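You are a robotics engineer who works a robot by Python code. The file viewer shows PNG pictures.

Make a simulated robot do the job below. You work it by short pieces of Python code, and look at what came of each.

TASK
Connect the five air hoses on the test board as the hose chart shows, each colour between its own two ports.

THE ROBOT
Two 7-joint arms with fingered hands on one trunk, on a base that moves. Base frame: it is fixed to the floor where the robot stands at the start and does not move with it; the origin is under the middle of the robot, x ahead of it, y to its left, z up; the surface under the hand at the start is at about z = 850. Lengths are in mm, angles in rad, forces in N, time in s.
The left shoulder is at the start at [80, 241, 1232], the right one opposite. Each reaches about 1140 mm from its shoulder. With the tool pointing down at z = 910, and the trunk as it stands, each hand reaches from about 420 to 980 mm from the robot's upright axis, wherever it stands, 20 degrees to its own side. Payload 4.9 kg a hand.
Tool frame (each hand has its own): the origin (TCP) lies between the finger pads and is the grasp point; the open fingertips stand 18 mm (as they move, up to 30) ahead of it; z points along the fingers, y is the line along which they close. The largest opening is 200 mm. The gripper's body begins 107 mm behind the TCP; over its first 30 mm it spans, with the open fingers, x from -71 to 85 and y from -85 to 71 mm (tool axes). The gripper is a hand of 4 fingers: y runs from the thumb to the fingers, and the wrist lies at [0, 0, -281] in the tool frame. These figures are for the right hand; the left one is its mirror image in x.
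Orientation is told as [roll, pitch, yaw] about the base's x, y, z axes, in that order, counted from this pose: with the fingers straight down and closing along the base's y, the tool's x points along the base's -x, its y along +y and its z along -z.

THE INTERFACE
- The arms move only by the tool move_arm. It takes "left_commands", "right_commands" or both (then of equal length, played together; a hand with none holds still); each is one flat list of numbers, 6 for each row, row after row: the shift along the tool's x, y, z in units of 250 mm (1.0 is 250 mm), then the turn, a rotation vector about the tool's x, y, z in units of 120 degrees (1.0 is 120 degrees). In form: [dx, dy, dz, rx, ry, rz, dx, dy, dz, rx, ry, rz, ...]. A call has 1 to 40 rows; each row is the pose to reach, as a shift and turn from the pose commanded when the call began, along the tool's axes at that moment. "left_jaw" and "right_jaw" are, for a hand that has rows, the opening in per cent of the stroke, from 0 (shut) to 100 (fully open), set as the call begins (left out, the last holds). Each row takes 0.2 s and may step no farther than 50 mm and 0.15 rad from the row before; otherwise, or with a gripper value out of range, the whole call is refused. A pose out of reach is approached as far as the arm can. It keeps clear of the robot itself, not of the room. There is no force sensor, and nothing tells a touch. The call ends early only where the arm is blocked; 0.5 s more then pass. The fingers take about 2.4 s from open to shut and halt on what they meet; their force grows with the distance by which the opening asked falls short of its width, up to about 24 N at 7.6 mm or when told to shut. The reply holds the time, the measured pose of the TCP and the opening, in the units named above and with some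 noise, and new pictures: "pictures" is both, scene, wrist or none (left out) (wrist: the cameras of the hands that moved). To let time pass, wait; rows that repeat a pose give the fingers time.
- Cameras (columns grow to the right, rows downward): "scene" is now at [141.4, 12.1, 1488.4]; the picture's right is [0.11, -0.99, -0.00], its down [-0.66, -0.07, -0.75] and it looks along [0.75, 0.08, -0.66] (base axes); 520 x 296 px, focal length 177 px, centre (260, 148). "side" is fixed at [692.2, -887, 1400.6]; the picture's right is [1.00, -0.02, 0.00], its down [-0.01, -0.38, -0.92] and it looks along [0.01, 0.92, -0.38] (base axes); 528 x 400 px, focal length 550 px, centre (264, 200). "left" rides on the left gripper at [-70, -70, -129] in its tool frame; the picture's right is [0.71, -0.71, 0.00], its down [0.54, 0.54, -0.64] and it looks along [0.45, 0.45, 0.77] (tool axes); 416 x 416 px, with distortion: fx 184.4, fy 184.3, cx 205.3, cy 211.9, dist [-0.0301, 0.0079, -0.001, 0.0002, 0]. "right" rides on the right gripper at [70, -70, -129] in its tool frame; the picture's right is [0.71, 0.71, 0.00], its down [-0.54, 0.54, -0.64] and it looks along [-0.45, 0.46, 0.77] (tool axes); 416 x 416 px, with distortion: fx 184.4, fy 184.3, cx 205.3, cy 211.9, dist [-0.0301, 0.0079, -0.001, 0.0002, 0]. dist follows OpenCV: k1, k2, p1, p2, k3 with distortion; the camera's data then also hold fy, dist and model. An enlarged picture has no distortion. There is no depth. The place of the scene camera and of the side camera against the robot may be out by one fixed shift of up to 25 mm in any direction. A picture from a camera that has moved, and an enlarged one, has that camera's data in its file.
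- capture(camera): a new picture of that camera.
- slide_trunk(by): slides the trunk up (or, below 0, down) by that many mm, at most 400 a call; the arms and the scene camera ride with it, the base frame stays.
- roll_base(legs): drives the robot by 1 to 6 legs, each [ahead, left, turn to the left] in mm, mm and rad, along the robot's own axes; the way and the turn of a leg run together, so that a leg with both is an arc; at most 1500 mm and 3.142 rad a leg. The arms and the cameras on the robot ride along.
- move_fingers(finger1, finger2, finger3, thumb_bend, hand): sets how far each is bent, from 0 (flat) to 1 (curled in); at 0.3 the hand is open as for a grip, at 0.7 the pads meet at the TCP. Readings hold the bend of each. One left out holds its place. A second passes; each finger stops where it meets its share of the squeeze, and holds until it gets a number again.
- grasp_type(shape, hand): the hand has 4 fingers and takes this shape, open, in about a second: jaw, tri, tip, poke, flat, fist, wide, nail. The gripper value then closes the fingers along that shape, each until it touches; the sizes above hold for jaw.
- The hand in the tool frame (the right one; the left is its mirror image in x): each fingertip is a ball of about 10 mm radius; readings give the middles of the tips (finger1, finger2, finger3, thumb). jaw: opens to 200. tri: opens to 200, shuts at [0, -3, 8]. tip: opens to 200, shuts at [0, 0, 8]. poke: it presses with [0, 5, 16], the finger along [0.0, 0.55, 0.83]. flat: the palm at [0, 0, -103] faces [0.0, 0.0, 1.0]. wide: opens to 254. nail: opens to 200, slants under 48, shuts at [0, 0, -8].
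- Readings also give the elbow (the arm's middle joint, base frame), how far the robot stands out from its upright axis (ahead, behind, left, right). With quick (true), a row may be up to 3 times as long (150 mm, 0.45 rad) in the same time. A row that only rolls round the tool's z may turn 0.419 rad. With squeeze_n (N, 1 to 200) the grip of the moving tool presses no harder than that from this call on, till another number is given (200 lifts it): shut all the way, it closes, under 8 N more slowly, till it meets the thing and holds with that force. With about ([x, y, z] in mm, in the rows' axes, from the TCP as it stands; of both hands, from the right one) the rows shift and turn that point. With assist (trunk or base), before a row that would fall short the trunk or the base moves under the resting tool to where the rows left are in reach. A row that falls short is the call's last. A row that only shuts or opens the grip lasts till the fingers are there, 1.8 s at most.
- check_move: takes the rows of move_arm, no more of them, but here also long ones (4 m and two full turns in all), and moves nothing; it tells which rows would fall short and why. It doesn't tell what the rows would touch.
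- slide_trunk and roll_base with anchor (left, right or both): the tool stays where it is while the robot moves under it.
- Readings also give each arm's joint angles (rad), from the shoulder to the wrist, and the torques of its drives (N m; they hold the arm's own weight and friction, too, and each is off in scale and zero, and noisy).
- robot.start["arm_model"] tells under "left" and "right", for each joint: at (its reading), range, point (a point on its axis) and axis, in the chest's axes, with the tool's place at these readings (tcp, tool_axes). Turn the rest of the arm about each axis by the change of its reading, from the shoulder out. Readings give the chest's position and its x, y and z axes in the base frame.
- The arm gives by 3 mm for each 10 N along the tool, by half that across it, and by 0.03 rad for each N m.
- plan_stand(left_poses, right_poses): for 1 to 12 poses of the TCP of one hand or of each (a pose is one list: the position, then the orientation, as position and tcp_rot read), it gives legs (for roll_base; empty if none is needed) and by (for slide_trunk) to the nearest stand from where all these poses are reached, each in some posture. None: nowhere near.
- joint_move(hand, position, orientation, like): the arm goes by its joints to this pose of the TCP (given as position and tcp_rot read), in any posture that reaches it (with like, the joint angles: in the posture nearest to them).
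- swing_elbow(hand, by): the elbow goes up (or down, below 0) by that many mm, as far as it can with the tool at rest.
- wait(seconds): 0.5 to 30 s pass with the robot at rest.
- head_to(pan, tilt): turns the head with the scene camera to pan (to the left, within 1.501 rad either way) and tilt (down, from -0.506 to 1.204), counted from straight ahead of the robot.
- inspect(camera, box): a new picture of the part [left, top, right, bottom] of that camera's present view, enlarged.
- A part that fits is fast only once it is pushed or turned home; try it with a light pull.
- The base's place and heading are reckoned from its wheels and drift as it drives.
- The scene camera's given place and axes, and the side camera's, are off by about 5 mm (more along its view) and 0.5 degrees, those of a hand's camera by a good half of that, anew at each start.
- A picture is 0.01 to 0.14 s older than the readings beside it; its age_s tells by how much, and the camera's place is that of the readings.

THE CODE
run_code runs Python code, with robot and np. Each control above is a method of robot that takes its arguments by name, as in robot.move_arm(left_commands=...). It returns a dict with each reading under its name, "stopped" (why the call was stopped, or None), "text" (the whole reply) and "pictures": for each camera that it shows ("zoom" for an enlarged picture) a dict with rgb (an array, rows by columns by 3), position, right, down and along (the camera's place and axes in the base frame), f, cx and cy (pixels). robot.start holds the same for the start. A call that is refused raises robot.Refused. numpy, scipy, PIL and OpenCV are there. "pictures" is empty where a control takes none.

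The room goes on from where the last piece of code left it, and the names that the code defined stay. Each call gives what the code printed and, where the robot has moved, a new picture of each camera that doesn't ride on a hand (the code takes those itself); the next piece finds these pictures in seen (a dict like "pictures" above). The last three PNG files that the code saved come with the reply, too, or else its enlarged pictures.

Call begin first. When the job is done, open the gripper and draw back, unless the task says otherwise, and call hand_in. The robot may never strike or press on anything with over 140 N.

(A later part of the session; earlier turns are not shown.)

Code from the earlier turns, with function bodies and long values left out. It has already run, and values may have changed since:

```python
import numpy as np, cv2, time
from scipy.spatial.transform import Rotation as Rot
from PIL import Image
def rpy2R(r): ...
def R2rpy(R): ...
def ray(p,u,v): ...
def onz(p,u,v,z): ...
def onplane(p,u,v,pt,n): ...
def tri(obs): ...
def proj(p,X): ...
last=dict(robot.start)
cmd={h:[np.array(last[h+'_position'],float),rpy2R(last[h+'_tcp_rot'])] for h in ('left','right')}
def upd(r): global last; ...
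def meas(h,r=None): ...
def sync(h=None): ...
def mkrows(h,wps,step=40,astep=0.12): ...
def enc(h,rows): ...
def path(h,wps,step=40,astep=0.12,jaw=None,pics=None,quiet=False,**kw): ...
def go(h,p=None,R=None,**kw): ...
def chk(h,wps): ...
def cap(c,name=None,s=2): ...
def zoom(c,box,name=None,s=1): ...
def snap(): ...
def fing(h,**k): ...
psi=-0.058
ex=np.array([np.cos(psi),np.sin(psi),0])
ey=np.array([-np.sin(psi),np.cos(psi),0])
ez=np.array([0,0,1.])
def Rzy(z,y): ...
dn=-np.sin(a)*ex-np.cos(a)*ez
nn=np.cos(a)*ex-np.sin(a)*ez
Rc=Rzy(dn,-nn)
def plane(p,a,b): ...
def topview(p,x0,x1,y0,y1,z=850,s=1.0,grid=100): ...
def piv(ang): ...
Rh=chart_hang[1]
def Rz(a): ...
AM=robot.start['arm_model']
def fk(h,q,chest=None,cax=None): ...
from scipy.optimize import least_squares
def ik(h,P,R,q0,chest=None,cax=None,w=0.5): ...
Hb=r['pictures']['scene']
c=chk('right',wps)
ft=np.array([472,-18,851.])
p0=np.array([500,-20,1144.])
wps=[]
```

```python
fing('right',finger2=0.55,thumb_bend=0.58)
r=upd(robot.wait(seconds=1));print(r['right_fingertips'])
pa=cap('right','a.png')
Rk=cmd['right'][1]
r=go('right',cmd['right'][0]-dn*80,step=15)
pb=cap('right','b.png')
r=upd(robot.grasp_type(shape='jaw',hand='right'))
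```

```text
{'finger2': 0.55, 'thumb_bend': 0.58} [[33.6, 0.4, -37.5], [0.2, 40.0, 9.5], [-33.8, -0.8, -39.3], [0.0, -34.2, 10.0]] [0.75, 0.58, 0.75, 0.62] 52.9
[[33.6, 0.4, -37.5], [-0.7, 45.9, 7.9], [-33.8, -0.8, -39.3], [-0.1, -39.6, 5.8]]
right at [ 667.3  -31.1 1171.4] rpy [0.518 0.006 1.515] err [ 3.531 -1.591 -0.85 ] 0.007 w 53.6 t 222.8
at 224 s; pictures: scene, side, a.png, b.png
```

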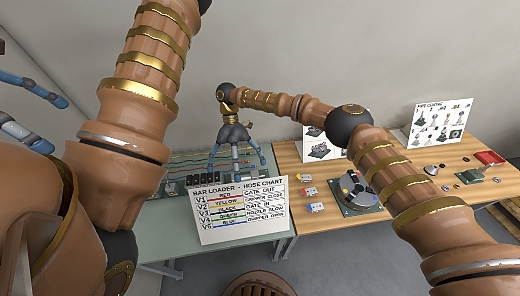

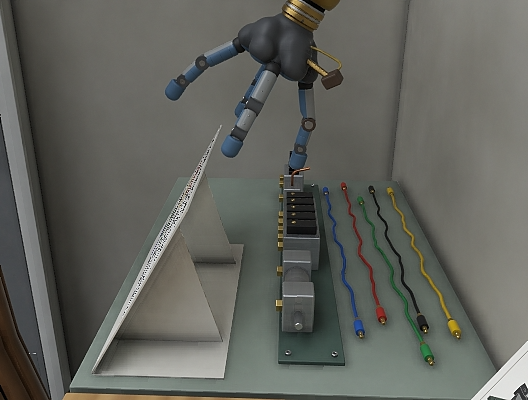

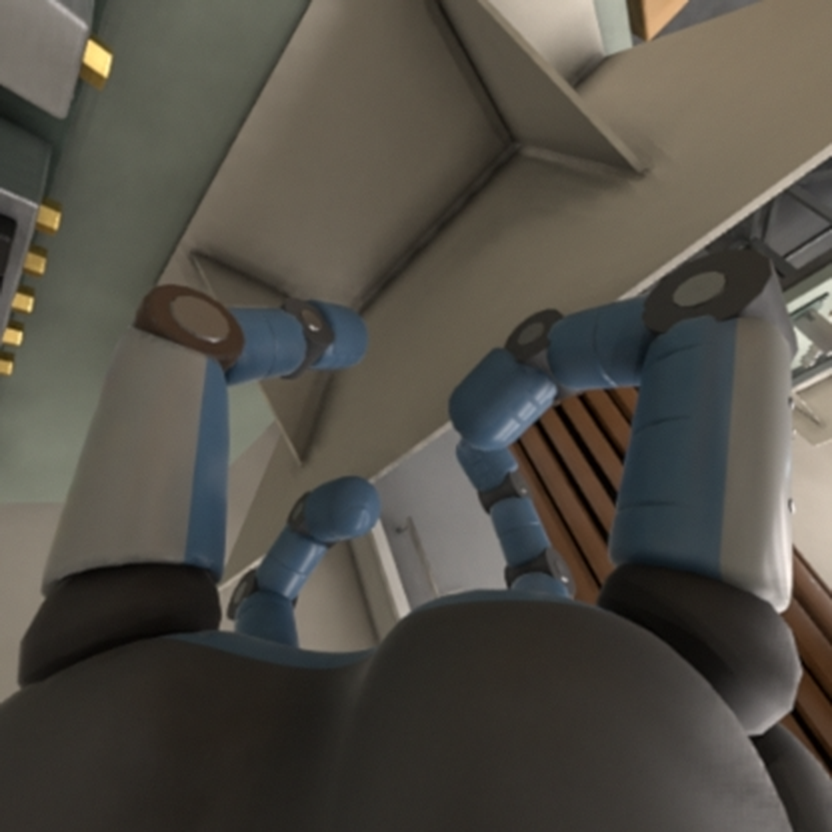

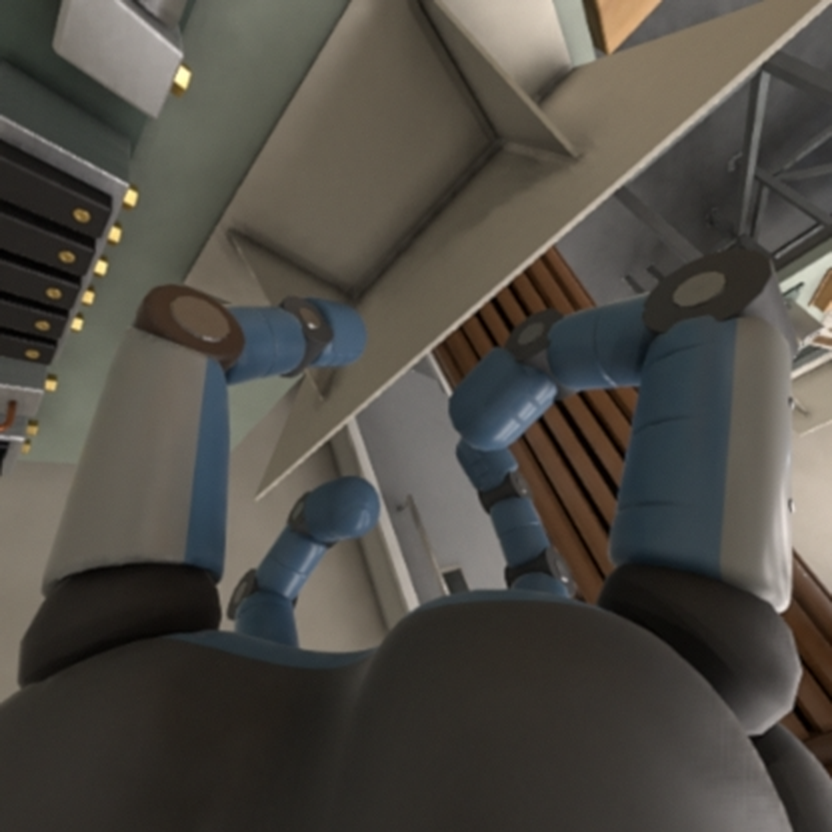

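```python
o,n=plane(pb,(256/2,500/2),(828/2,2/2))
E=[onplane(pa,u/2,v/2,o,n) for u,v in [(222,596),(420,445),(640,286),(830,147)]]
for e in E: print(e)
print('g1top',tri([(pa,644/2,175/2),(pb,578/2,156/2)]),'g2top',tri([(pa,302/2,464/2),(pb,325/2,400/2)]),'g2foot',tri([(pa,191/2,253/2),(pb,229/2,232/2)]))
print('corner',onplane(pb,256/2,500/2,E[1],[0,0,1]))
```

```text
[ 644.802  137.059 1127.082]
[ 619.025  -20.717 1114.322]
[ 613.461 -121.79  1114.529]
[ 609.424 -174.745 1113.778]
g1top (array([ 589.299, -153.076, 1063.837]), [1.6, 1.6]) g2top (array([ 597.42 ,   92.432, 1058.893]), [0.7, 0.7]) g2foot (array([657.349,  89.548, 861.123]), [0.1, 0.1])
corner [ 630.348  175.478 1114.322]
at 224 s; pictures: none, as the robot has not moved
```

```python
top=np.array([618.3,-31,1114.3])
Rc2=Rot.from_rotvec(dn*np.pi/4).as_matrix()@Rc;print(R2rpy(Rc2),Rc2@np.array([1,-1,0]))
off=np.array([-3,1.5,0])
r=go('right',top-dn*60+off,Rc2,jaw=30)
r=upd(robot.wait(seconds=1))
r=go('right',top+dn*42+off,Rc2,step=15)
pm,Rm=meas('right');print((pm-top)@nn,(pm-top)@dn)
pa=cap('right','a.png');Za=zoom('side',[120,60,330,260],'b.png',2)
```

```text
[0.381 0.356 0.797] [-0.082 -1.412  0.   ]
right at [ 646.9  -32.3 1164.9] rpy [0.38  0.364 0.793] err [ 2.104 -1.087 -1.621] 0.009 w 79.3 t 226.0
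right at [ 596.2  -29.6 1075.6] rpy [0.381 0.361 0.797] err [ 1.547 -1.299 -2.145] 0.005 w 60.2 t 229.0
-0.2163584021294354 44.58698915358694
at 229 s; pictures: scene, side, a.png, b.png
```

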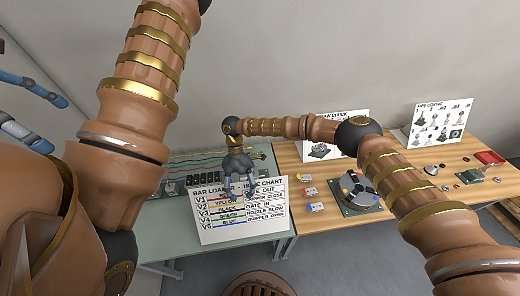

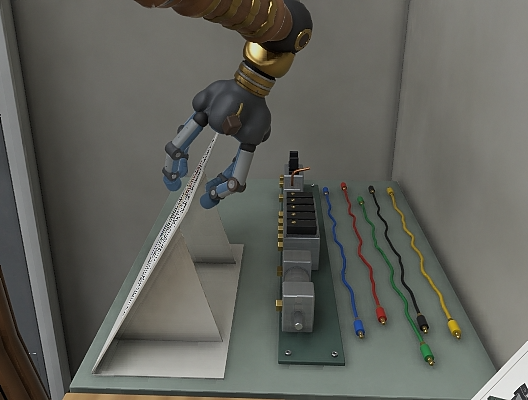

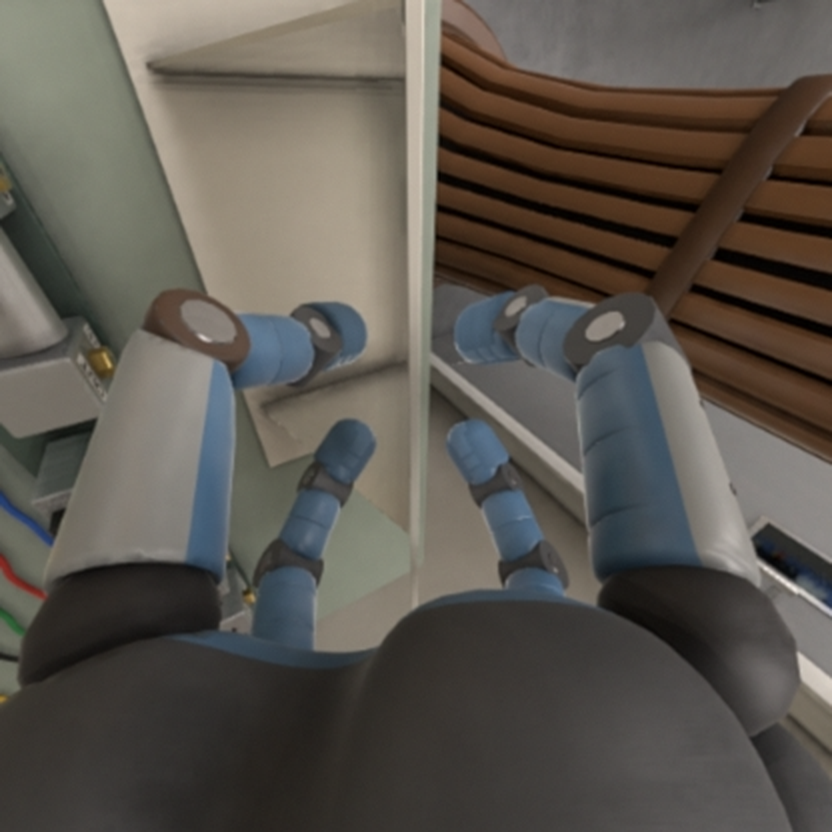

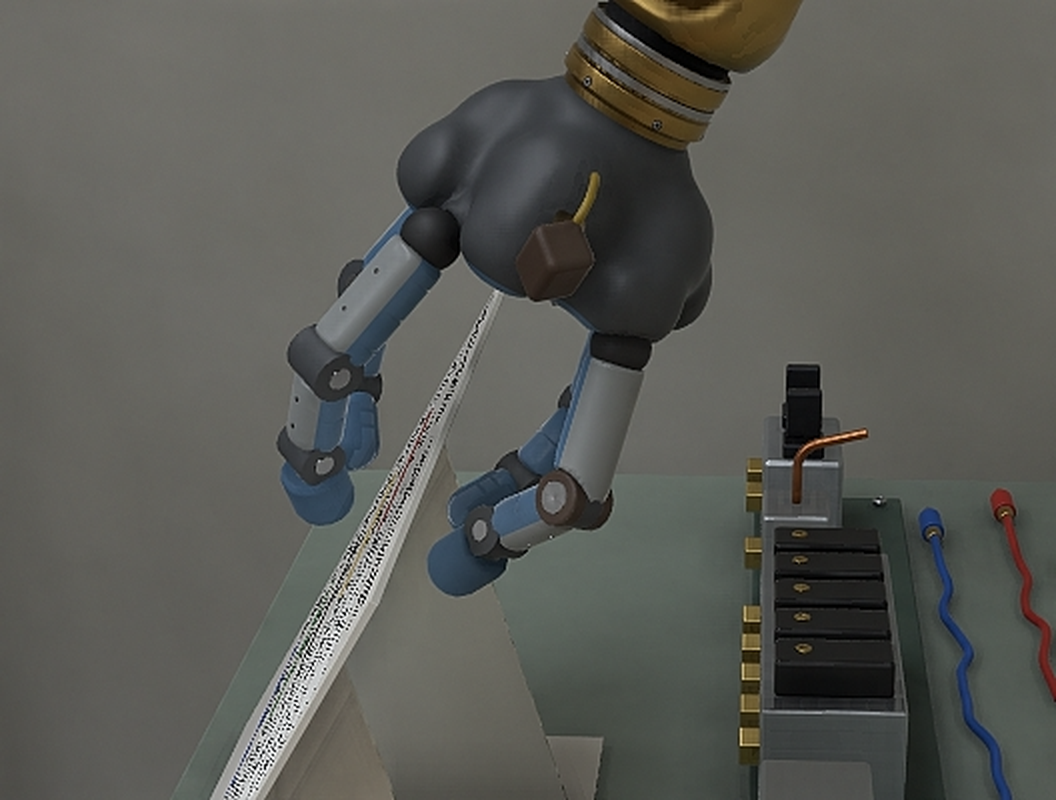

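```python
pc2=cmd['right'][0]-nn*3
r=go('right',pc2,Rc2,step=5)
r=go('right',jaw=0);r=upd(robot.wait(seconds=1.5));print(r['right_fingertips'],r['right_gripper_width'])
pa=cap('right','a.png')
foot2=np.array([466,-22,851.])
def piv2(ang):
    Q=Rot.from_rotvec(-ey*ang).as_matrix();return foot2+Q@(pc2-foot2),Q@Rc2
r=path('right',[piv2(a) for a in np.linspace(0.025,0.25,10)],step=10)
Za=zoom('side',[60,80,330,380],'b.png',2)
r=go('right',cmd['right'][0]+[0,0,25],step=5)
r=upd(robot.wait(seconds=2));print(r['right_fingertips'],r['right_gripper_width'])
pa=cap('right','c.png')
```

```text
right at [ 595.2  -29.6 1076.6] rpy [0.38  0.363 0.796] err [ 3.154 -1.45  -2.622] 0.007 w 60.2 t 229.5
right at [ 595.2  -29.5 1076.6] rpy [0.38  0.363 0.796] err [ 3.154 -1.35  -2.622] 0.007 w 8.3 t 231.8
[[12.3, -0.2, 6.8], [0.9, 10.8, 7.0], [-9.5, -2.5, 8.0], [0.2, -11.9, 7.6]] 7.3
right at [ 533.3  -26.9 1101.6] rpy [0.189 0.19  0.745] err [ 1.538 -2.251 -1.748] 0.004 w 7.1 t 235.9
right at [ 534.5  -26.5 1126.4] rpy [0.189 0.19  0.745] err [ 2.738 -1.851 -1.948] 0.004 w 7.4 t 237.1
[[12.3, -0.2, 6.8], [0.6, 9.9, 6.9], [-9.5, -2.5, 8.0], [0.2, -12.4, 6.0]] 7.4
at 239 s; pictures: scene, side, a.png, b.png, c.png
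```

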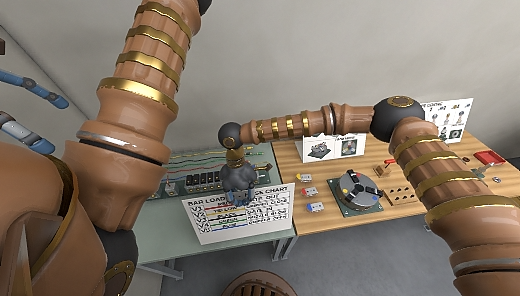

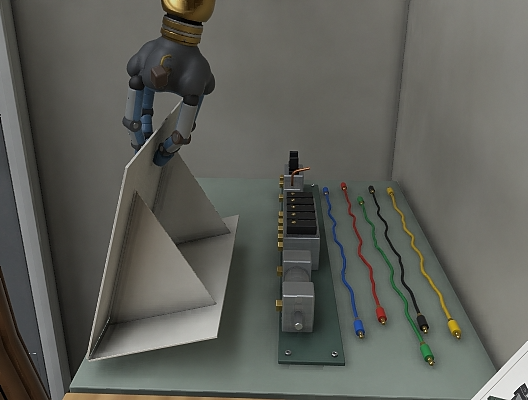

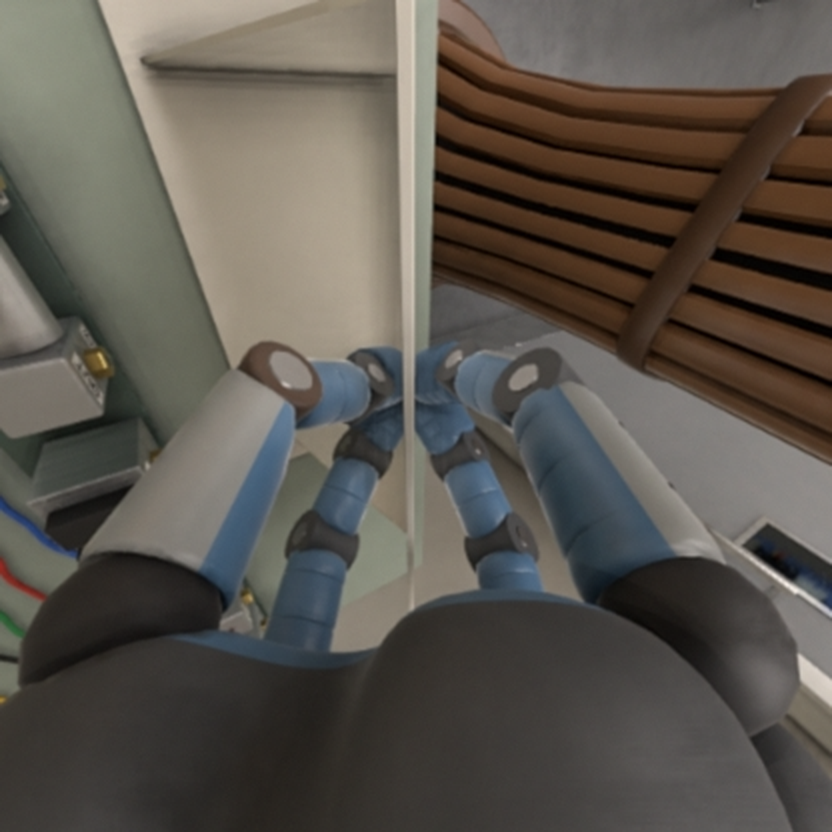

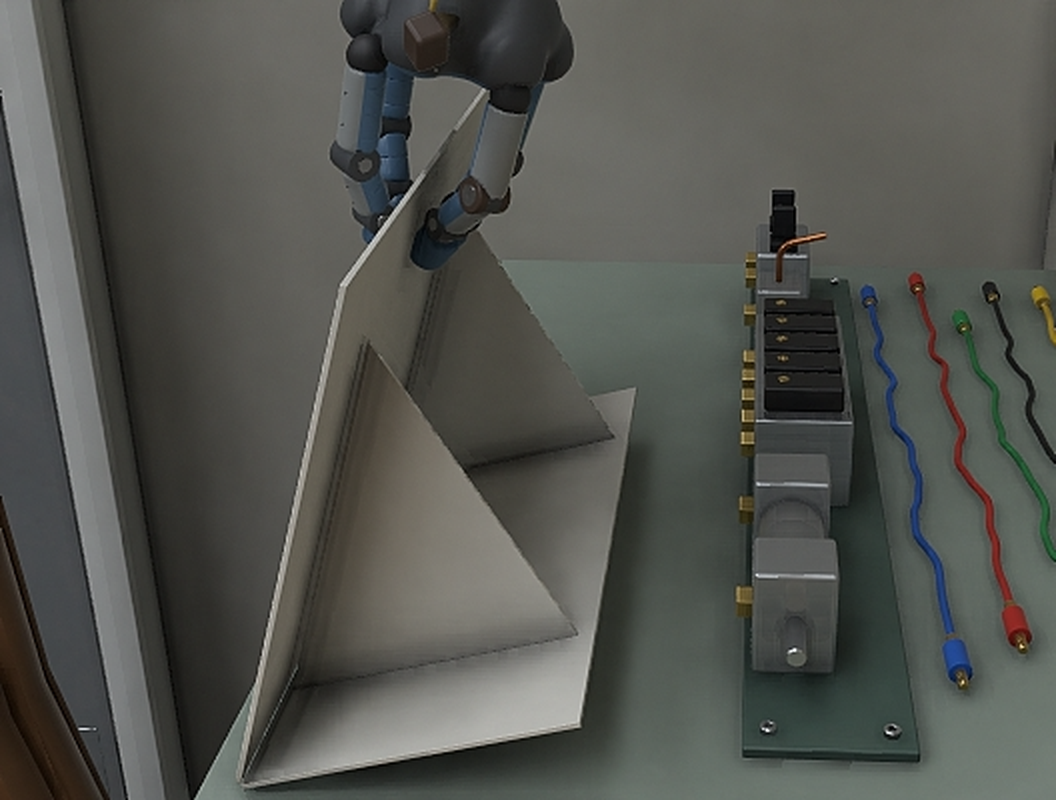

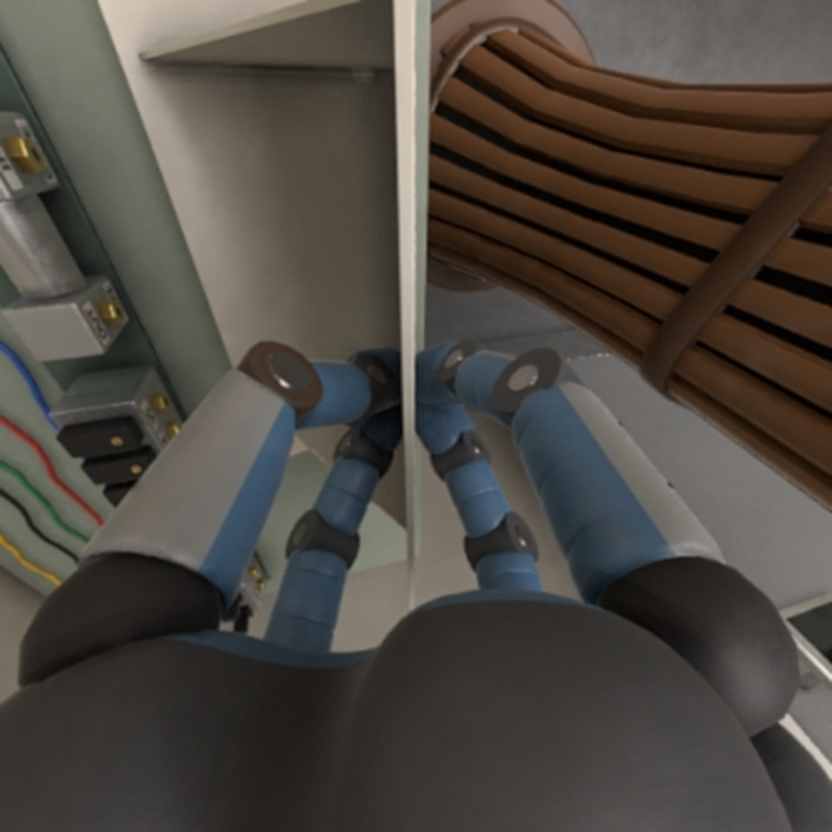

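```python
Rh2=cmd['right'][1].copy();ph2=cmd['right'][0].copy();print(ph2)
chart_way=[([535,-30,1200],Rh2),([530,-280,1260],Rz(-0.45)@Rh2),([400,-520,1330],Rz(-1.0)@Rh2),([150,-660,1330],Rz(-1.5)@Rh2)]
c=chk('right',chart_way)
if 'every row is in reach' in c['text']:
    r=path('right',chart_way,step=18,astep=0.035)
    print(r['right_fingertips'],r['right_joint angles'])
chart_ref=cap('right','a.png')
```

```text
[ 531.762  -24.649 1128.348]
every row is in reach
right fingertips at the last pose, as now bent (base frame): [[143.0, -651.0, 1326.0], [158.0, -651.0, 1325.0], [157.0, -667.0, 1320.0], [143.0, -667.0, 1322.0]]
right at [ 151.  -661.9 1329.8] rpy [ 0.189  0.184 -0.754] err [ 1.  -1.9 -0.2] 0.002 w 7.6 t 251.2
[[10.8, -0.5, 7.4], [0.6, 9.9, 6.9], [-8.9, -2.6, 7.8], [0.2, -12.4, 6.0]] [1.861, 1.768, -1.548, 2.115, 2.005, -1.56, -1.079]
at 251 s; pictures: scene, side, a.png
```

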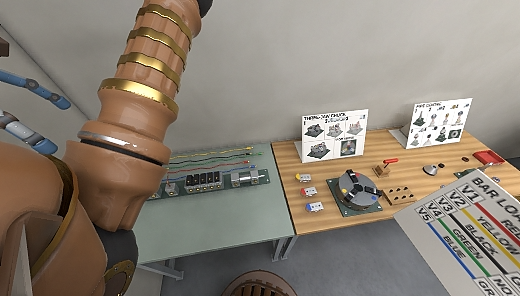

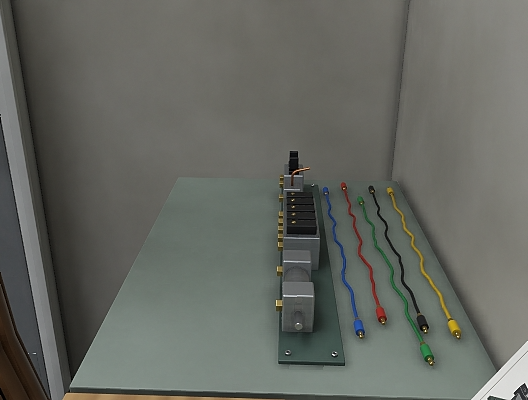

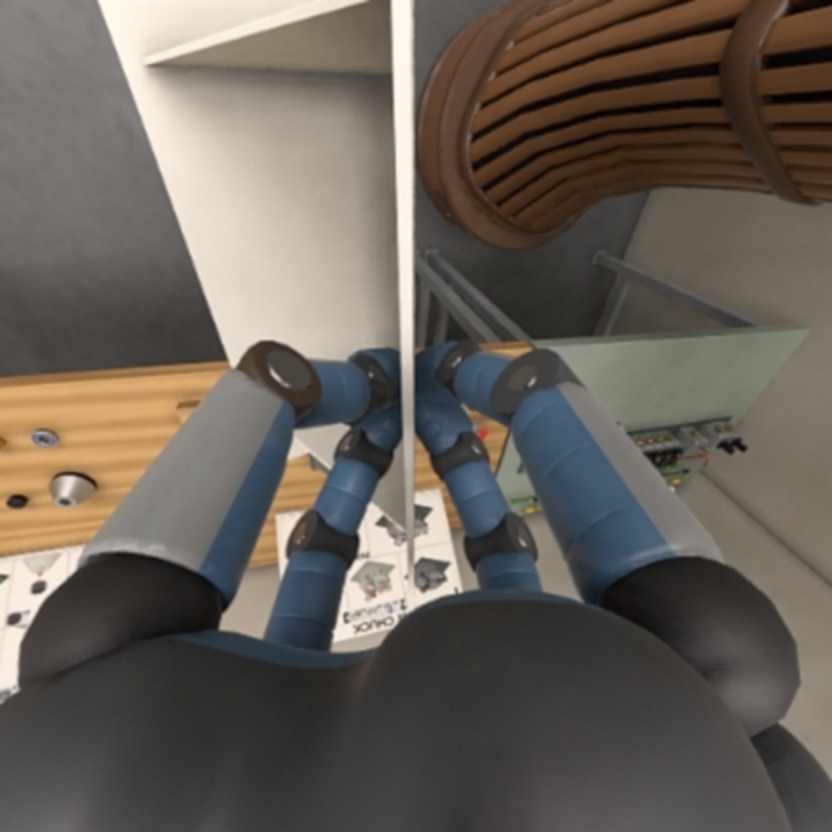

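```python
qn=np.array([0.6,1.5,-0.7,1.6,0.8,-1.2,0.0])
for nm,P in [('IN',[705,-120,896]),('V3',[722,160,896]),('OPEN',[740,476,896]),('pickR',[860,-130,868]),('yelR',[1030,-150,868]),('pickL',[900,500,868]),('yelL',[1060,470,868]),('front',[560,200,868]),('high',[650,150,1500])]:
    for yaw in (0,):
        for q3 in (-0.8,0,0.8):
            q0=np.array([0.6,1.3,q3,1.4,-q3,-1.0,0]);q,e=ik('left',np.array(P,float),rpy2R([0,0,yaw+psi]),q0)
            print(nm,q3,q,round(e,1),fk('left',q)[2][3])
```

```text
IN -0.8 [ 0.538  0.159 -0.706  1.722  0.109 -1.843  2.223] 0.0 [ 392.326  143.132 1105.362]
IN 0 [ 0.094  0.128 -0.201  1.722  0.028 -1.848  2.145] 0.0 [ 375.019  120.513 1103.478]
IN 0.8 [-0.885  1.345  2.225  1.722 -1.189 -0.988  1.002] 0.0 [ 392.948 -250.774 1416.806]
V3 -0.8 [ 0.958 -0.039 -0.443  1.906 -0.017 -1.873  1.512] 0.0 [ 315.561  160.517 1093.452]
V3 0 [-0.601  1.055  2.093  1.906 -0.893 -1.323  0.498] 0.0 [ 486.597 -157.334 1303.237]
V3 0.8 [-0.431  1.285  2.247  1.906 -1.018 -1.078  0.314] 0.0 [ 560.545 -156.469 1390.945]
OPEN -0.8 [ 1.317  0.219 -0.237  1.607  0.052 -1.822  0.96 ] 0.0 [ 392.083  258.789 1114.191]
OPEN 0 [ 0.78   0.23   0.41   1.607 -0.094 -1.819  0.829] 0.0 [ 419.526  219.788 1115.17 ]
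OPEN 0.8 [ 0.165  0.912  1.784  1.607 -0.898 -1.426  0.136] 0.0 [ 630.074   85.069 1261.58 ]
pickR -0.8 [ 0.424  0.499 -0.626  1.211  0.287 -1.626  2.19 ] 0.0 [ 529.868  120.641 1165.648]
pickR 0 [-0.076  0.446  0.178  1.211 -0.075 -1.652  1.941] 0.0 [ 484.081   45.309 1156.225]
pickR 0.8 [-0.655  0.965  1.672  1.211 -1.018 -1.291  1.364] 0.0 [ 468.358 -152.938 1283.669]
yelR -0.8 [ 0.178  1.035 -0.674  0.192  0.615 -1.137  1.984] 25.5 [ 658.533    9.343 1341.784]
yelR 0 [ 0.078  1.021  0.347  0.192 -0.312 -1.151  1.883] 25.5 [ 658.52     9.356 1341.758]
yelR 0.8 [ 0.025  1.059  1.037  0.192 -0.95  -1.112  1.824] 25.5 [ 658.498    9.334 1341.733]
pickL -0.8 [ 1.295  0.633 -0.556  0.974  0.318 -1.536  1.19 ] 0.0 [ 514.156  357.311 1202.518]
pickL 0 [ 0.822  0.609  0.384  0.974 -0.217 -1.551  0.894] 0.0 [ 559.155  268.512 1197.423]
pickL 0.8 [ 0.498  0.85   1.286  0.974 -0.827 -1.376  0.591] 0.0 [ 634.039  200.245 1256.141]
yelL -0.8 [ 0.935  1.029 -0.421  0.192  0.38  -1.123  1.182] 40.7 [ 664.446  314.985 1344.153]
yelL 0 [ 0.845  1.031  0.481  0.192 -0.435 -1.121  1.09 ] 40.7 [ 664.426  314.982 1344.119]
yelL 0.8 [ 0.798  1.076  1.184  0.192 -1.088 -1.075  1.036] 40.7 [ 664.431  314.951 1344.1  ]
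front -0.8 [ 1.857  1.134 -2.463  2.163  0.655 -1.214  2.726] 0.0 [ 405.059  542.768 1323.602]
front 0 [ 0.922 -0.424 -0.188  2.162 -0.078 -1.747  1.269] 0.0 [ 157.747  103.453 1117.036]
front 0.8 [-0.353  1.294  2.549  2.163 -0.677 -1.036 -0.187] 0.0 [ 577.62  -139.299 1386.759]
high -0.8 [ 1.785  2.154 -1.17   2.286  2.259 -1.456  2.613] 0.0 [ 434.223  503.641 1802.032]
high 0 [-0.533  1.628  0.931  2.286 -2.069 -1.997  0.15 ] 0.0 [ 538.376 -202.18  1591.962]
high 0.8 [-0.533  1.628  0.931  2.286 -2.069 -1.997  0.15 ] 0.0 [ 538.376 -202.18  1591.962]
at 251 s; pictures: none, as the robot has not moved
```

```python
def Rplug(d,tilt=0.5,roll=0.0):
    # left hand: tool +x along plug tip direction d, wrist leaning back over the hose by tilt; roll>0: wrist to the left of d
    d=np.array(d,float);d/=np.linalg.norm(d);l=np.cross(ez,d);l/=np.linalg.norm(l);u=np.cross(d,l)
    B=np.stack([d,-l,-u],1)
    return Rot.from_rotvec(-d*roll).as_matrix()@Rot.from_rotvec(-l*tilt).as_matrix()@B
print(Rplug(ex,0.5,0.3))
for dz in (0,-150):
  ch=np.array(last['chest position'])+[0,0,dz]
  for nm,P,d,ro,q7 in [('IN',[705,-120,896],ex,0,-0.5),('V3',[722,160,896],ex,0.4,-0.5),('V3',[722,160,896],ex,-0.4,-0.5),('OPEN',[740,476,896],ex,0.4,-0.5),('OPEN',[740,476,896],ex,-0.4,-0.5),('pickR',[860,-130,868],-ey,0,-2),('blkR',[985,-130,868],-ey,0,-2),('pickL',[900,500,868],ey,0,1),('blkL',[1015,470,868],ey,0,1),('frontR',[560,-150,868],-ey,0,-2),('frontL',[560,450,868],ey,0,1),('high',[650,150,1500],ex,0,-0.5)]:
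    q0=np.array([1.2,1.4,-1.6,1.5,1.3,-1.2,q7]);q,e=ik('left',np.array(P,float),Rplug(d,0.5,ro),q0,chest=ch)
    print(dz,nm,ro,q,round(e,1),fk('left',q,ch)[2][3])
```

```text
[[ 0.884 -0.055  0.464]
 [ 0.091 -0.954 -0.287]
 [ 0.458  0.296 -0.838]]
0 IN 0 [ 0.976  0.91  -2.133  1.916  0.25  -1.455  0.188] 0.0 [ 609.761  286.364 1250.641]
0 V3 0.4 [ 1.857  1.202 -2.454  2.026  0.258 -0.524 -0.075] 0.0 [ 408.558  556.514 1351.323]
0 V3 -0.4 [ 1.299  1.161 -2.447  2.044  0.234 -1.534  0.063] 0.0 [ 590.733  428.421 1335.087]
0 OPEN 0.4 [ 1.857  1.496 -2.556  1.525  2.852 -0.257 -2.544] 25.1 [ 413.701  593.9   1474.466]
0 OPEN -0.4 [ 1.857  1.406 -2.542  1.906  0.092 -0.917 -0.226] 0.0 [ 412.454  586.224 1435.339]
0 pickR 0 [ 1.016  0.912 -1.748  1.287  1.354 -0.898 -2.441] 0.0 [ 615.855  298.503 1262.879]
0 blkR 0 [ 0.662  0.954 -1.423  0.669  1.583 -0.985 -2.868] 0.0 [ 659.942  179.886 1288.902]
0 pickL 0 [ 1.38   1.248 -2.191  1.158  0.969 -1.14   0.653] 0.0 [ 586.34   461.645 1377.696]
0 blkL 0 [ 1.018  1.119 -1.941  0.52   1.079 -1.09   0.317] 0.0 [ 655.447  323.473 1333.999]
0 frontR 0 [ 1.378  0.825 -2.283  1.979  0.681 -0.903 -1.733] 0.0 [ 516.054  382.371 1219.107]
0 frontL 0 [ 1.857  1.31  -2.556  2.016  0.53  -1.374  1.159] 13.0 [ 409.221  574.321 1393.642]
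0 high 0 [ 1.493  1.554 -0.761  2.556  1.776 -1.997 -0.106] 17.5 [ 564.343  521.773 1564.779]
-150 IN 0 [ 0.934  1.102 -1.973  2.189  0.479 -1.668  0.231] 0.0 [ 663.087  290.843 1175.885]
-150 V3 0.4 [ 1.857  1.454 -2.309  2.329  0.449 -0.643 -0.034] 0.0 [ 420.684  589.723 1312.496]
-150 V3 -0.4 [ 1.334  1.351 -2.27   2.35   0.433 -1.7    0.029] 0.0 [ 607.744  459.411 1269.147]
-150 OPEN 0.4 [ 1.857  1.843 -2.546  1.847  2.852 -0.192 -2.356] 32.5 [ 412.923  590.413 1479.325]
-150 OPEN -0.4 [ 1.857  1.731 -2.463  2.196  0.281 -0.941 -0.195] 0.0 [ 417.242  596.28  1431.612]
-150 pickR 0 [ 1.091  1.089 -1.708  1.588  1.38  -1.042 -2.218] 0.0 [ 642.575  346.4   1180.176]
-150 blkR 0 [ 0.866  1.105 -1.512  1.114  1.539 -1.107 -2.54 ] 0.0 [ 680.242  265.177 1193.96 ]
-150 pickL 0 [ 1.487  1.479 -2.113  1.474  1.069 -1.304  0.671] 0.0 [ 569.881  512.726 1330.207]
-150 blkL 0 [ 1.234  1.383 -1.988  1.038  1.124 -1.31   0.47 ] 0.0 [ 643.497  425.098 1292.779]
-150 frontR 0 [ 1.33   0.955 -2.102  2.284  0.79  -1.136 -1.582] 0.0 [ 558.5    399.055 1116.84 ]
-150 frontL 0 [ 1.857  1.631 -2.489  2.348  0.679 -1.387  1.248] 0.0 [ 416.908  598.199 1386.336]
-150 high 0 [ 1.692  1.924 -0.61   2.318  2.027 -1.807 -0.267] 0.0 [ 468.745  534.349 1578.72 ]
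at 251 s; pictures: none, as the robot has not moved
```

```python
KP=[('IN',[705,-120,896],ex,0,-0.5),('V5',[718,84,896],ex,0.4,-0.5),('V1',[728,235,896],ex,0.4,-0.5),('V3',[722,160,896],ex,-0.4,-0.5),('OPEN+',[740,476,896],ex,0.4,-0.5),('OPEN-',[740,476,896],ex,-0.4,-0.5),('pickR',[860,-130,868],-ey,0,-2),('blkR',[985,-130,868],-ey,0,-2),('pickL',[900,500,868],ey,0,1),('blkL',[1015,470,868],ey,0,1),('frontR',[560,-150,868],-ey,0,-2),('frontL',[560,450,868],ey,0,1),('high',[700,150,1450],ex,0,-0.5)]
rg=np.array(AM['left']['range'])
for bx,by,hd,z in [(70,0,-0.25,1400),(100,0,-0.15,1400),(100,-30,-0.1,1350),(100,0,-0.25,1350)]:
    ch=np.array([bx+5,by,z]);out=[]
    for nm,P,d,ro,q7 in KP:
        q0=np.array([1.0,1.4,-1.6,1.5,1.0,-1.2,q7]);q,e=ik('left',np.array(P,float),Rplug(d,0.5,ro),q0,chest=ch,cax=Rz(hd))
        m=np.minimum(q-rg[:,0],rg[:,1]-q);el=fk('left',q,ch,Rz(hd))[2][3]
        out.append(f"{nm}:e{e:.0f} m{m.min():.2f}@{m.argmin()+1} y{el[1]:.0f} z{el[2]:.0f}")
    print(bx,by,hd,z,' | '.join(out),'\n')
```

```text
70 0 -0.25 1400 IN:e0 m0.44@6 y300 z1181 | V5:e0 m0.39@4 y548 z1159 | V1:e0 m0.20@1 y616 z1225 | V3:e0 m0.34@6 y465 z1253 | OPEN+:e0 m0.01@1 y644 z1272 | OPEN-:e0 m0.27@1 y638 z1325 | pickR:e0 m0.60@7 y303 z1177 | blkR:e0 m0.04@7 y128 z1241 | pickL:e0 m0.62@6 y496 z1285 | blkL:e0 m0.38@4 y325 z1255 | frontR:e0 m0.51@4 y395 z1124 | frontL:e0 m0.23@3 y620 z1345 | high:e0 m0.28@2 y539 z1561 

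100 0 -0.15 1400 IN:e0 m0.42@6 y300 z1177 | V5:e0 m0.37@4 y553 z1149 | V1:e0 m0.30@1 y624 z1215 | V3:e0 m0.31@6 y469 z1243 | OPEN+:e0 m0.02@1 y624 z1191 | OPEN-:e0 m0.36@1 y649 z1317 | pickR:e0 m0.63@7 y311 z1177 | blkR:e0 m0.12@7 y156 z1231 | pickL:e0 m0.60@6 y511 z1284 | blkL:e0 m0.52@4 y361 z1257 | frontR:e0 m0.51@4 y396 z1114 | frontL:e0 m0.24@3 y632 z1334 | high:e0 m0.25@2 y545 z1574 

100 -30 -0.1 1350 IN:e0 m0.39@6 y301 z1159 | V5:e0 m0.32@4 y548 z1128 | V1:e0 m0.32@1 y611 z1190 | V3:e0 m0.30@6 y471 z1228 | OPEN+:e0 m0.08@1 y600 z1144 | OPEN-:e0 m0.37@1 y634 z1298 | pickR:e0 m0.65@7 y310 z1149 | blkR:e0 m0.21@7 y176 z1194 | pickL:e0 m0.57@6 y499 z1261 | blkL:e0 m0.54@4 y352 z1234 | frontR:e0 m0.42@4 y395 z1093 | frontL:e0 m0.29@4 y621 z1322 | high:e0 m0.22@2 y524 z1538 

100 0 -0.25 1350 IN:e0 m0.33@6 y298 z1154 | V5:e0 m0.25@4 y563 z1128 | V1:e0 m0.14@1 y630 z1199 | V3:e0 m0.25@6 y473 z1229 | OPEN+:e0 m0.01@1 y662 z1322 | OPEN-:e0 m0.20@1 y650 z1309 | pickR:e0 m0.74@7 y334 z1144 | blkR:e0 m0.37@7 y230 z1175 | pickL:e0 m0.55@6 y531 z1272 | blkL:e0 m0.59@6 y419 z1243 | frontR:e0 m0.37@4 y398 z1086 | frontL:e0 m0.21@4 y633 z1333 | high:e0 m0.22@2 y534 z1538
at 251 s; pictures: none, as the robot has not moved
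```

```python
qr=np.array(last['right_joint angles'])
for P,a in [([0,-900,1330],-1.7),([-100,-950,1330],-1.8),([-200,-1000,1330],-1.9),([-250,-900,1280],-1.9),([-300,-1000,1300],-2.0),([-200,-800,1300],-2.0)]:
    q,e=ik('right',np.array(P,float),Rz(a)@Rh2,qr);print(P,q,round(e,1),fk('right',q)[2][3], 'after turn',np.array([95,-70,-150])+Rz(0.4)@(np.array(P)-[102,1,0]))
print('wall',[onz(Hb,u/2,v/2,0) for u,v in [(368,412),(395,315)]], onz(Hb,322/2,265/2,850))
```

```text
[0, -900, 1330] [ 1.778  1.726 -1.64   1.335  1.925 -1.728 -1.556] 0.0 [-213.265 -608.54  1606.375] after turn [ 351.918 -939.597 1180.   ]
[-100, -950, 1330] [ 1.757  1.712 -1.672  1.021  1.892 -1.778 -1.747] 0.0 [-206.642 -614.585 1598.895] after turn [  279.283 -1024.592  1180.   ]
[-200, -1000, 1330] [ 1.471  1.658 -1.742  0.196  1.797 -1.881 -2.188] 1.1 [ -94.988 -674.444 1572.332] after turn [  206.647 -1109.586  1180.   ]
[-250, -900, 1280] [ 1.857  1.914 -2.252  1.033  2.345 -1.474 -2.008] 0.0 [-238.4   -571.396 1665.985] after turn [  121.652 -1036.951  1130.   ]
[-300, -1000, 1300] [ 1.584  1.618 -1.645  0.192  1.684 -1.802 -2.205] 27.5 [-141.718 -656.339 1558.205] after turn [  114.541 -1148.528  1150.   ]
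[-200, -800, 1300] [ 1.857  2.154 -2.482  1.403  2.612 -1.28  -1.921] 28.6 [-215.37  -539.816 1759.199] after turn [ 128.764 -925.374 1150.   ]
wall [array([116.835, 727.32 ,   0.   ]), array([600.163, 709.126,   0.   ])] [481.854 604.167 850.   ]
at 251 s; pictures: none, as the robot has not moved
```

```python
chart_way2=[([90,-800,1330],Rz(-1.6)@Rh2),([-60,-920,1330],Rz(-1.75)@Rh2)]
c=chk('right',chart_way2)
if 'every row is in reach' in c['text']:
    r=path('right',chart_way2,step=18,astep=0.035)
    print(r['right_fingertips'],r['right_joint angles'])
    d=Rz(0.521)@np.array([80-102,-70-1,0])
    r=upd(robot.roll_base(legs=[[float(d[0]),float(d[1]),0],[0,0,0.22]]));sync();print(r['text'])
p=cap('right');Image.fromarray(np.hstack([chart_ref['rgb'],p['rgb']])).save('a.png')
```

```text
every row is in reach
right fingertips at the last pose, as now bent (base frame): [[-64.0, -909.0, 1326.0], [-50.0, -913.0, 1326.0], [-55.0, -927.0, 1321.0], [-69.0, -925.0, 1323.0]]
right at [ -58.8 -920.7 1330.2] rpy [ 0.183  0.183 -1.003] err [ 1.2 -0.7  0.2] 0.008 w 7.5 t 256.5
[[12.0, -0.1, 6.3], [0.6, 9.9, 6.9], [-8.9, -2.6, 7.8], [0.2, -12.4, 6.0]] [1.813, 1.717, -1.637, 1.23, 1.897, -1.754, -1.644]
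clock: 259.0
left_position: [456.0, 429.0, 1527.7]
left_tcp_rot: [0.001, 0.002, -0.298]
left_gripper_width: 200.2
left_shape: jaw
left_bend: [0.3, 0.3, 0.3, 0.3]
left_fingertips: [[-109.4, -0.6, 8.5], [0.1, 110.2, 8.2], [109.6, -0.7, 7.7], [-0.2, -110.1, 8.2]]
left_joint angles: [0.042, 1.96, 1.059, 2.215, -2.19, -1.707, -0.831]
left_joint torques: [3.29, 23.76, -9.49, -7.31, 0.26, 0.32, -0.01]
left_elbow: [627.1, 66.4, 1728.4]
right_position: [126.0, -1005.3, 1330.3]
right_tcp_rot: [0.188, 0.185, -0.786]
right_gripper_width: 7.5
right_shape: jaw
right_bend: [0.7, 0.7, 0.7, 0.68]
right_fingertips: [[10.6, -0.1, 7.2], [0.6, 9.9, 6.9], [-8.9, -2.6, 7.8], [0.2, -12.4, 6.0]]
right_joint angles: [1.812, 1.716, -1.635, 1.225, 1.901, -1.758, -1.642]
right_joint torques: [-2.9, 39.41, 17.07, -0.55, 0.45, -0.24, 0.25]
right_elbow: [-106.2, -726.6, 1602.4]
trunk travel left (down, up): [-558.0, 282.0]
robot x, y, heading: [82.2, -68.7, -0.294]
stands out: [579.0, 300.0, 709.0, 1011.0]
chest position: [83.0, -76.6, 1540.3]
chest axes: [[0.9558, -0.294, -0.0029], [0.294, 0.9558, 0.0027], [0.0019, -0.0035, 1.0]]
head pan, tilt: [0.302, 0.85]
at 259 s; pictures: scene, side, a.png
```

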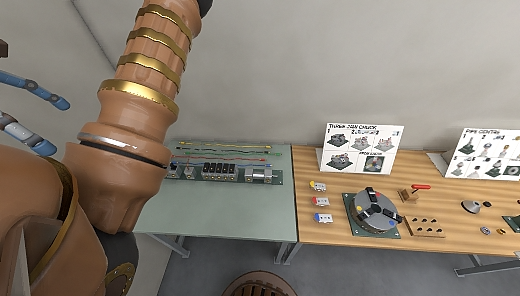

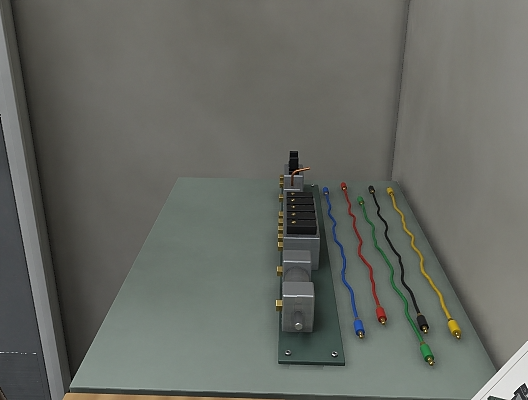

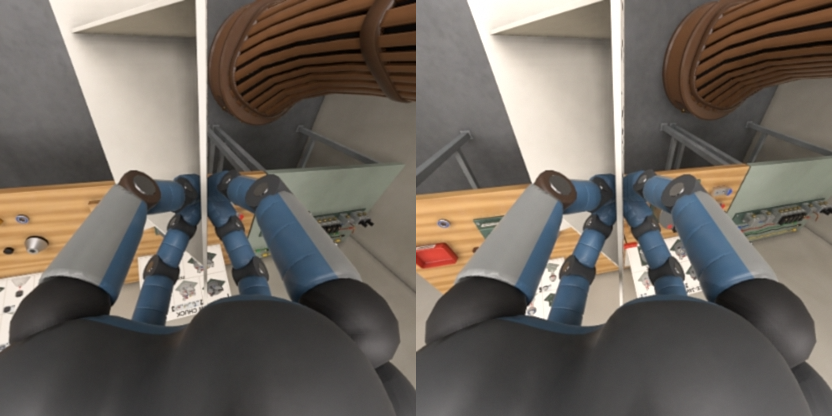

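```python
r=upd(robot.grasp_type(shape='tip',hand='left'))
Pm=np.array([760,130,1200.]);Rm_=Rot.from_rotvec(-ey*0.5).as_matrix()@rpy2R([0,0,-1.0])
wps=[([650,250,1350],rpy2R([0,0,-0.5])),(Pm,Rm_)]
c=chk('left',wps)
if 'every row is in reach' in c['text']:
    r=path('left',wps,jaw=20)
    print(r['left_joint angles'],r['left_elbow'])
q=np.array(last['left_joint angles']);qs=[]
for q3 in np.arange(q[2]-0.3,-1.9,-0.3):
    def f(x):
        p_,R_,_=fk('left',x);return np.r_[p_-Pm,300*Rot.from_matrix(R_.T@Rm_).as_rotvec(),200*(x[2]-q3)]
    q=least_squares(f,q).x;qs.append(q);print(q,fk('left',q)[2][3])
```

```text
every row is in reach
left fingertips at the last pose, as now bent (base frame): [[821.0, 10.0, 1252.0], [844.0, 191.0, 1236.0], [685.0, 252.0, 1170.0], [681.0, 71.0, 1151.0]]
left at [ 759.1  129.3 1198.9] rpy [ 0.419 -0.284 -1.058] err [-0.9 -0.7 -1.1] 0.005 w 40.5 t 263.2
[-0.806, 1.407, 1.737, 2.363, -0.848, -1.457, -0.724] [462.2, -239.9, 1455.6]
[-0.807  0.834  1.437  2.344 -0.599 -1.867 -0.264] [ 411.742 -150.749 1238.747]
[-0.654  0.505  1.137  2.344 -0.344 -2.035  0.086] [ 390.033  -36.479 1152.699]
[-0.424  0.359  0.837  2.344 -0.186 -2.084  0.29 ] [ 382.744   32.718 1126.858]
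[-0.165  0.291  0.537  2.344 -0.084 -2.099  0.419] [ 379.747   76.921 1117.797]
[ 0.104  0.261  0.237  2.344 -0.006 -2.103  0.517] [ 378.261  110.289 1114.44 ]
[ 0.377  0.254 -0.063  2.344  0.062 -2.101  0.603] [ 377.484  139.878 1113.887]
[ 0.65   0.27  -0.363  2.344  0.132 -2.093  0.691] [ 377.21   170.426 1115.69 ]
[ 0.916  0.313 -0.663  2.344  0.215 -2.077  0.797] [ 377.606  207.24  1121.119]
[ 1.165  0.407 -0.963  2.344  0.33  -2.04   0.945] [ 379.608  259.629 1135.312]
[ 1.372  0.612 -1.263  2.344  0.512 -1.94   1.189] [ 387.277  346.3   1178.339]
[ 1.466  1.055 -1.563  2.344  0.764 -1.652  1.582] [ 415.48   471.405 1317.271]
[ 1.38   1.648 -1.863  2.344  0.914 -1.167  2.012] [ 469.001  504.609 1560.523]
at 263 s; pictures: scene, side
```

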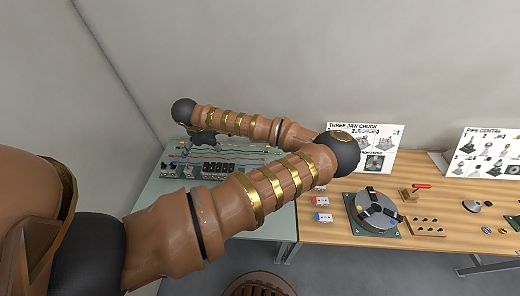

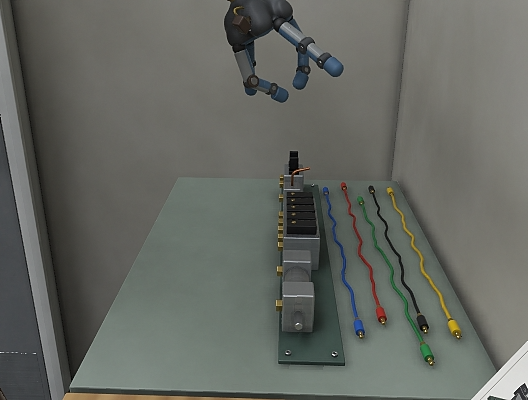

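```python
Pm=np.array([850,130,1190.]);Rm_=Rot.from_rotvec(-ey*0.75).as_matrix()@rpy2R([0,0,-1.3])
r=go('left',Pm,Rm_)
q=np.array(last['left_joint angles']);print(q);qs=[]
for q3 in np.arange(q[2]-0.25,-1.65,-0.25):
    def f(x):
        p_,R_,_=fk('left',x);return np.r_[p_-Pm,300*Rot.from_matrix(R_.T@Rm_).as_rotvec(),200*(x[2]-q3)]
    q=least_squares(f,q).x;qs.append(q);print(q,fk('left',q)[2][3])
def jm(h,P,R,like):
    r=upd(robot.joint_move(hand=h,position=[float(x) for x in P],orientation=[float(x) for x in R2rpy(R)],like=[float(x) for x in like]));cmd[h]=[np.array(P,float),R.copy()]
    print(r[h+'_position'],r[h+'_joint angles'],r[h+'_elbow']);return r
if max(abs(x[5]) for x in qs)<1.98:
    for q in qs[1::2]: jm('left',Pm,Rm_,q)
```

```text
left at [ 849.8  131.7 1189.6] rpy [ 0.721 -0.219 -1.387] err [-0.2  1.7 -0.4] 0.005 w 39.4 t 265.3
[-0.784  1.243  1.744  2.239 -0.497 -1.398 -0.942]
[-0.812  0.79   1.494  2.229 -0.332 -1.586 -0.489] [ 405.813 -136.895 1220.069]
[-0.714  0.502  1.244  2.229 -0.186 -1.667 -0.185] [ 380.201  -40.096 1147.265]
[-0.544  0.355  0.994  2.228 -0.096 -1.691 -0.012] [ 370.477   22.867 1121.702]
[-0.34   0.28   0.744  2.228 -0.04  -1.698  0.093] [ 366.34    62.956 1111.884]
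[-0.123  0.24   0.494  2.228 -0.    -1.7    0.167] [ 364.263   91.538 1107.628]
[ 0.102  0.22   0.244  2.228  0.031 -1.699  0.226] [ 363.094  114.56  1105.787]
[ 0.328  0.214 -0.006  2.228  0.06  -1.696  0.279] [ 362.42   135.314 1105.318]
[ 0.555  0.221 -0.256  2.228  0.088 -1.693  0.332] [ 362.102  156.127 1105.974]
[ 0.779  0.241 -0.506  2.228  0.119 -1.686  0.391] [ 362.173  179.35  1108.044]
[ 0.996  0.283 -0.756  2.229  0.158 -1.676  0.465] [ 362.905  208.367 1112.653]
[ 1.199  0.36  -1.006  2.229  0.212 -1.657  0.571] [ 365.21   249.352 1123.164]
[ 1.367  0.512 -1.256  2.229  0.296 -1.612  0.744] [ 372.251  314.085 1150.461]
[ 1.459  0.809 -1.506  2.229  0.424 -1.497  1.046] [ 394.269  412.911 1227.545]
[850.0, 130.6, 1190.3] [-0.806, 0.702, 1.442, 2.238, -0.291, -1.613, -0.401] [397.9, -109.1, 1196.7]
[850.0, 130.7, 1190.3] [-0.806, 0.702, 1.442, 2.238, -0.291, -1.613, -0.403] [397.9, -109.1, 1196.7]
[850.0, 130.7, 1190.3] [-0.806, 0.702, 1.442, 2.238, -0.291, -1.613, -0.403] [397.9, -109.1, 1196.7]
[850.1, 130.5, 1190.4] [1.466, 0.826, -1.524, 2.238, 0.424, -1.491, 1.059] [395.6, 422.7, 1231.9]
[851.6, 130.4, 1190.2] [1.461, 0.777, -1.492, 2.236, 0.407, -1.511, 1.019] [389.7, 410.8, 1218.3]
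[851.7, 130.4, 1190.3] [1.463, 0.82, -1.518, 2.238, 0.422, -1.494, 1.061] [395.9, 418.4, 1231.8]
at 279 s; pictures: scene, side
```

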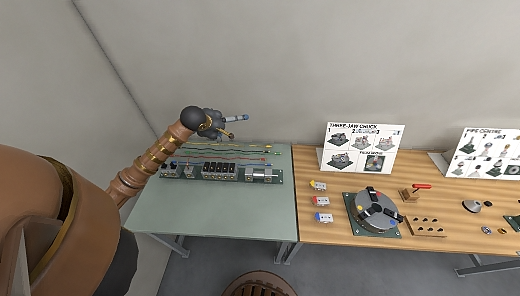

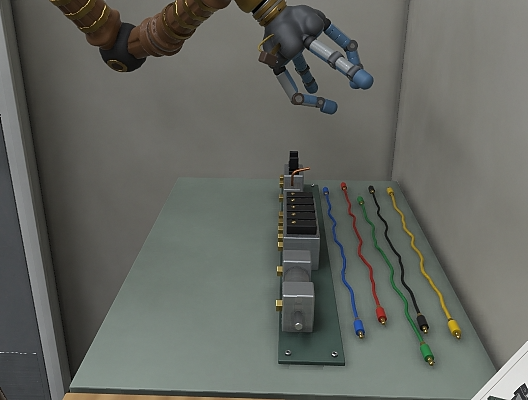

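```python
r=go('left',[720,130,1230],Rplug(ex,0.5,0))
print(r['left_joint angles'],r['left_elbow'])
r=upd(robot.slide_trunk(by=-130));sync();print(r['right_position'],r['chest position'])
r=go('left',[690,130,1020],Rplug(ex,0.5,0))
print(r['left_joint angles'],r['left_elbow'])
ims=[];ims2=[]
r=go('left',jaw=40);r=upd(robot.wait(seconds=1))
ims.append(cap('left')['rgb']);ims2.append(zoom('side',[90,50,380,270])['rgb'])
for i in range(3): r=fing('left',finger1=1.0)
ims.append(cap('left')['rgb']);ims2.append(zoom('side',[90,50,380,270])['rgb'])
for i in range(2): r=fing('left',finger2=0.66,thumb_bend=0.66)
ims.append(cap('left')['rgb']);ims2.append(zoom('side',[90,50,380,270])['rgb'])
Image.fromarray(np.hstack(ims)).save('a.png');Image.fromarray(np.hstack(ims2)).save('b.png')
```

```text
left at [ 721.   130.6 1229.6] rpy [-0.001  0.496  3.079] err [ 1.   0.6 -0.4] 0.006 w 39.4 t 283.2
[1.464, 1.538, -1.742, 2.473, 0.93, -1.351, -0.239] [441.3, 531.4, 1516.5]
[124.5, -1004.1, 1202.5] [82.8, -72.8, 1403.9]
left at [ 691.5  130.3 1018.7] rpy [-0.009  0.5    3.077] err [ 1.5  0.3 -1.3] 0.008 w 39.4 t 286.5
[1.484, 1.431, -1.951, 2.489, 0.686, -1.346, -0.192] [429.2, 526.1, 1328.0]
left at [ 691.7  128.9 1019. ] rpy [-0.009  0.499  3.077] err [ 1.7 -1.1 -1. ] 0.008 w 78.5 t 287.8
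{'finger1': 1.0} [[-105.3, 0.3, 11.9], [0.0, 49.6, 7.8], [146.7, 0.2, -13.2], [0.4, -50.1, 7.2]] [0.31, 0.54, 0.0, 0.54] 102.1
{'finger1': 1.0} [[-55.5, 0.7, 16.3], [0.0, 49.6, 7.8], [146.7, 0.2, -13.2], [0.4, -50.1, 7.2]] [0.5, 0.54, 0.0, 0.54] 60.0
{'finger1': 1.0} [[-8.3, -0.3, -2.2], [0.0, 49.6, 7.8], [146.7, 0.2, -13.2], [0.4, -50.1, 7.2]] [0.73, 0.54, 0.0, 0.54] 36.3
{'finger2': 0.66, 'thumb_bend': 0.66} [[26.6, 0.4, -40.7], [-0.2, 27.8, 11.7], [146.7, 0.2, -13.2], [0.2, -19.8, 7.6]] [0.93, 0.62, 0.0, 0.66] 44.2
{'finger2': 0.66, 'thumb_bend': 0.66} [[26.4, -0.2, -57.7], [-0.2, 19.8, 7.5], [146.7, 0.2, -13.2], [0.1, -16.8, 6.0]] [1.0, 0.66, 0.0, 0.67] 56.1
at 295 s; pictures: scene, side, a.png, b.png
```

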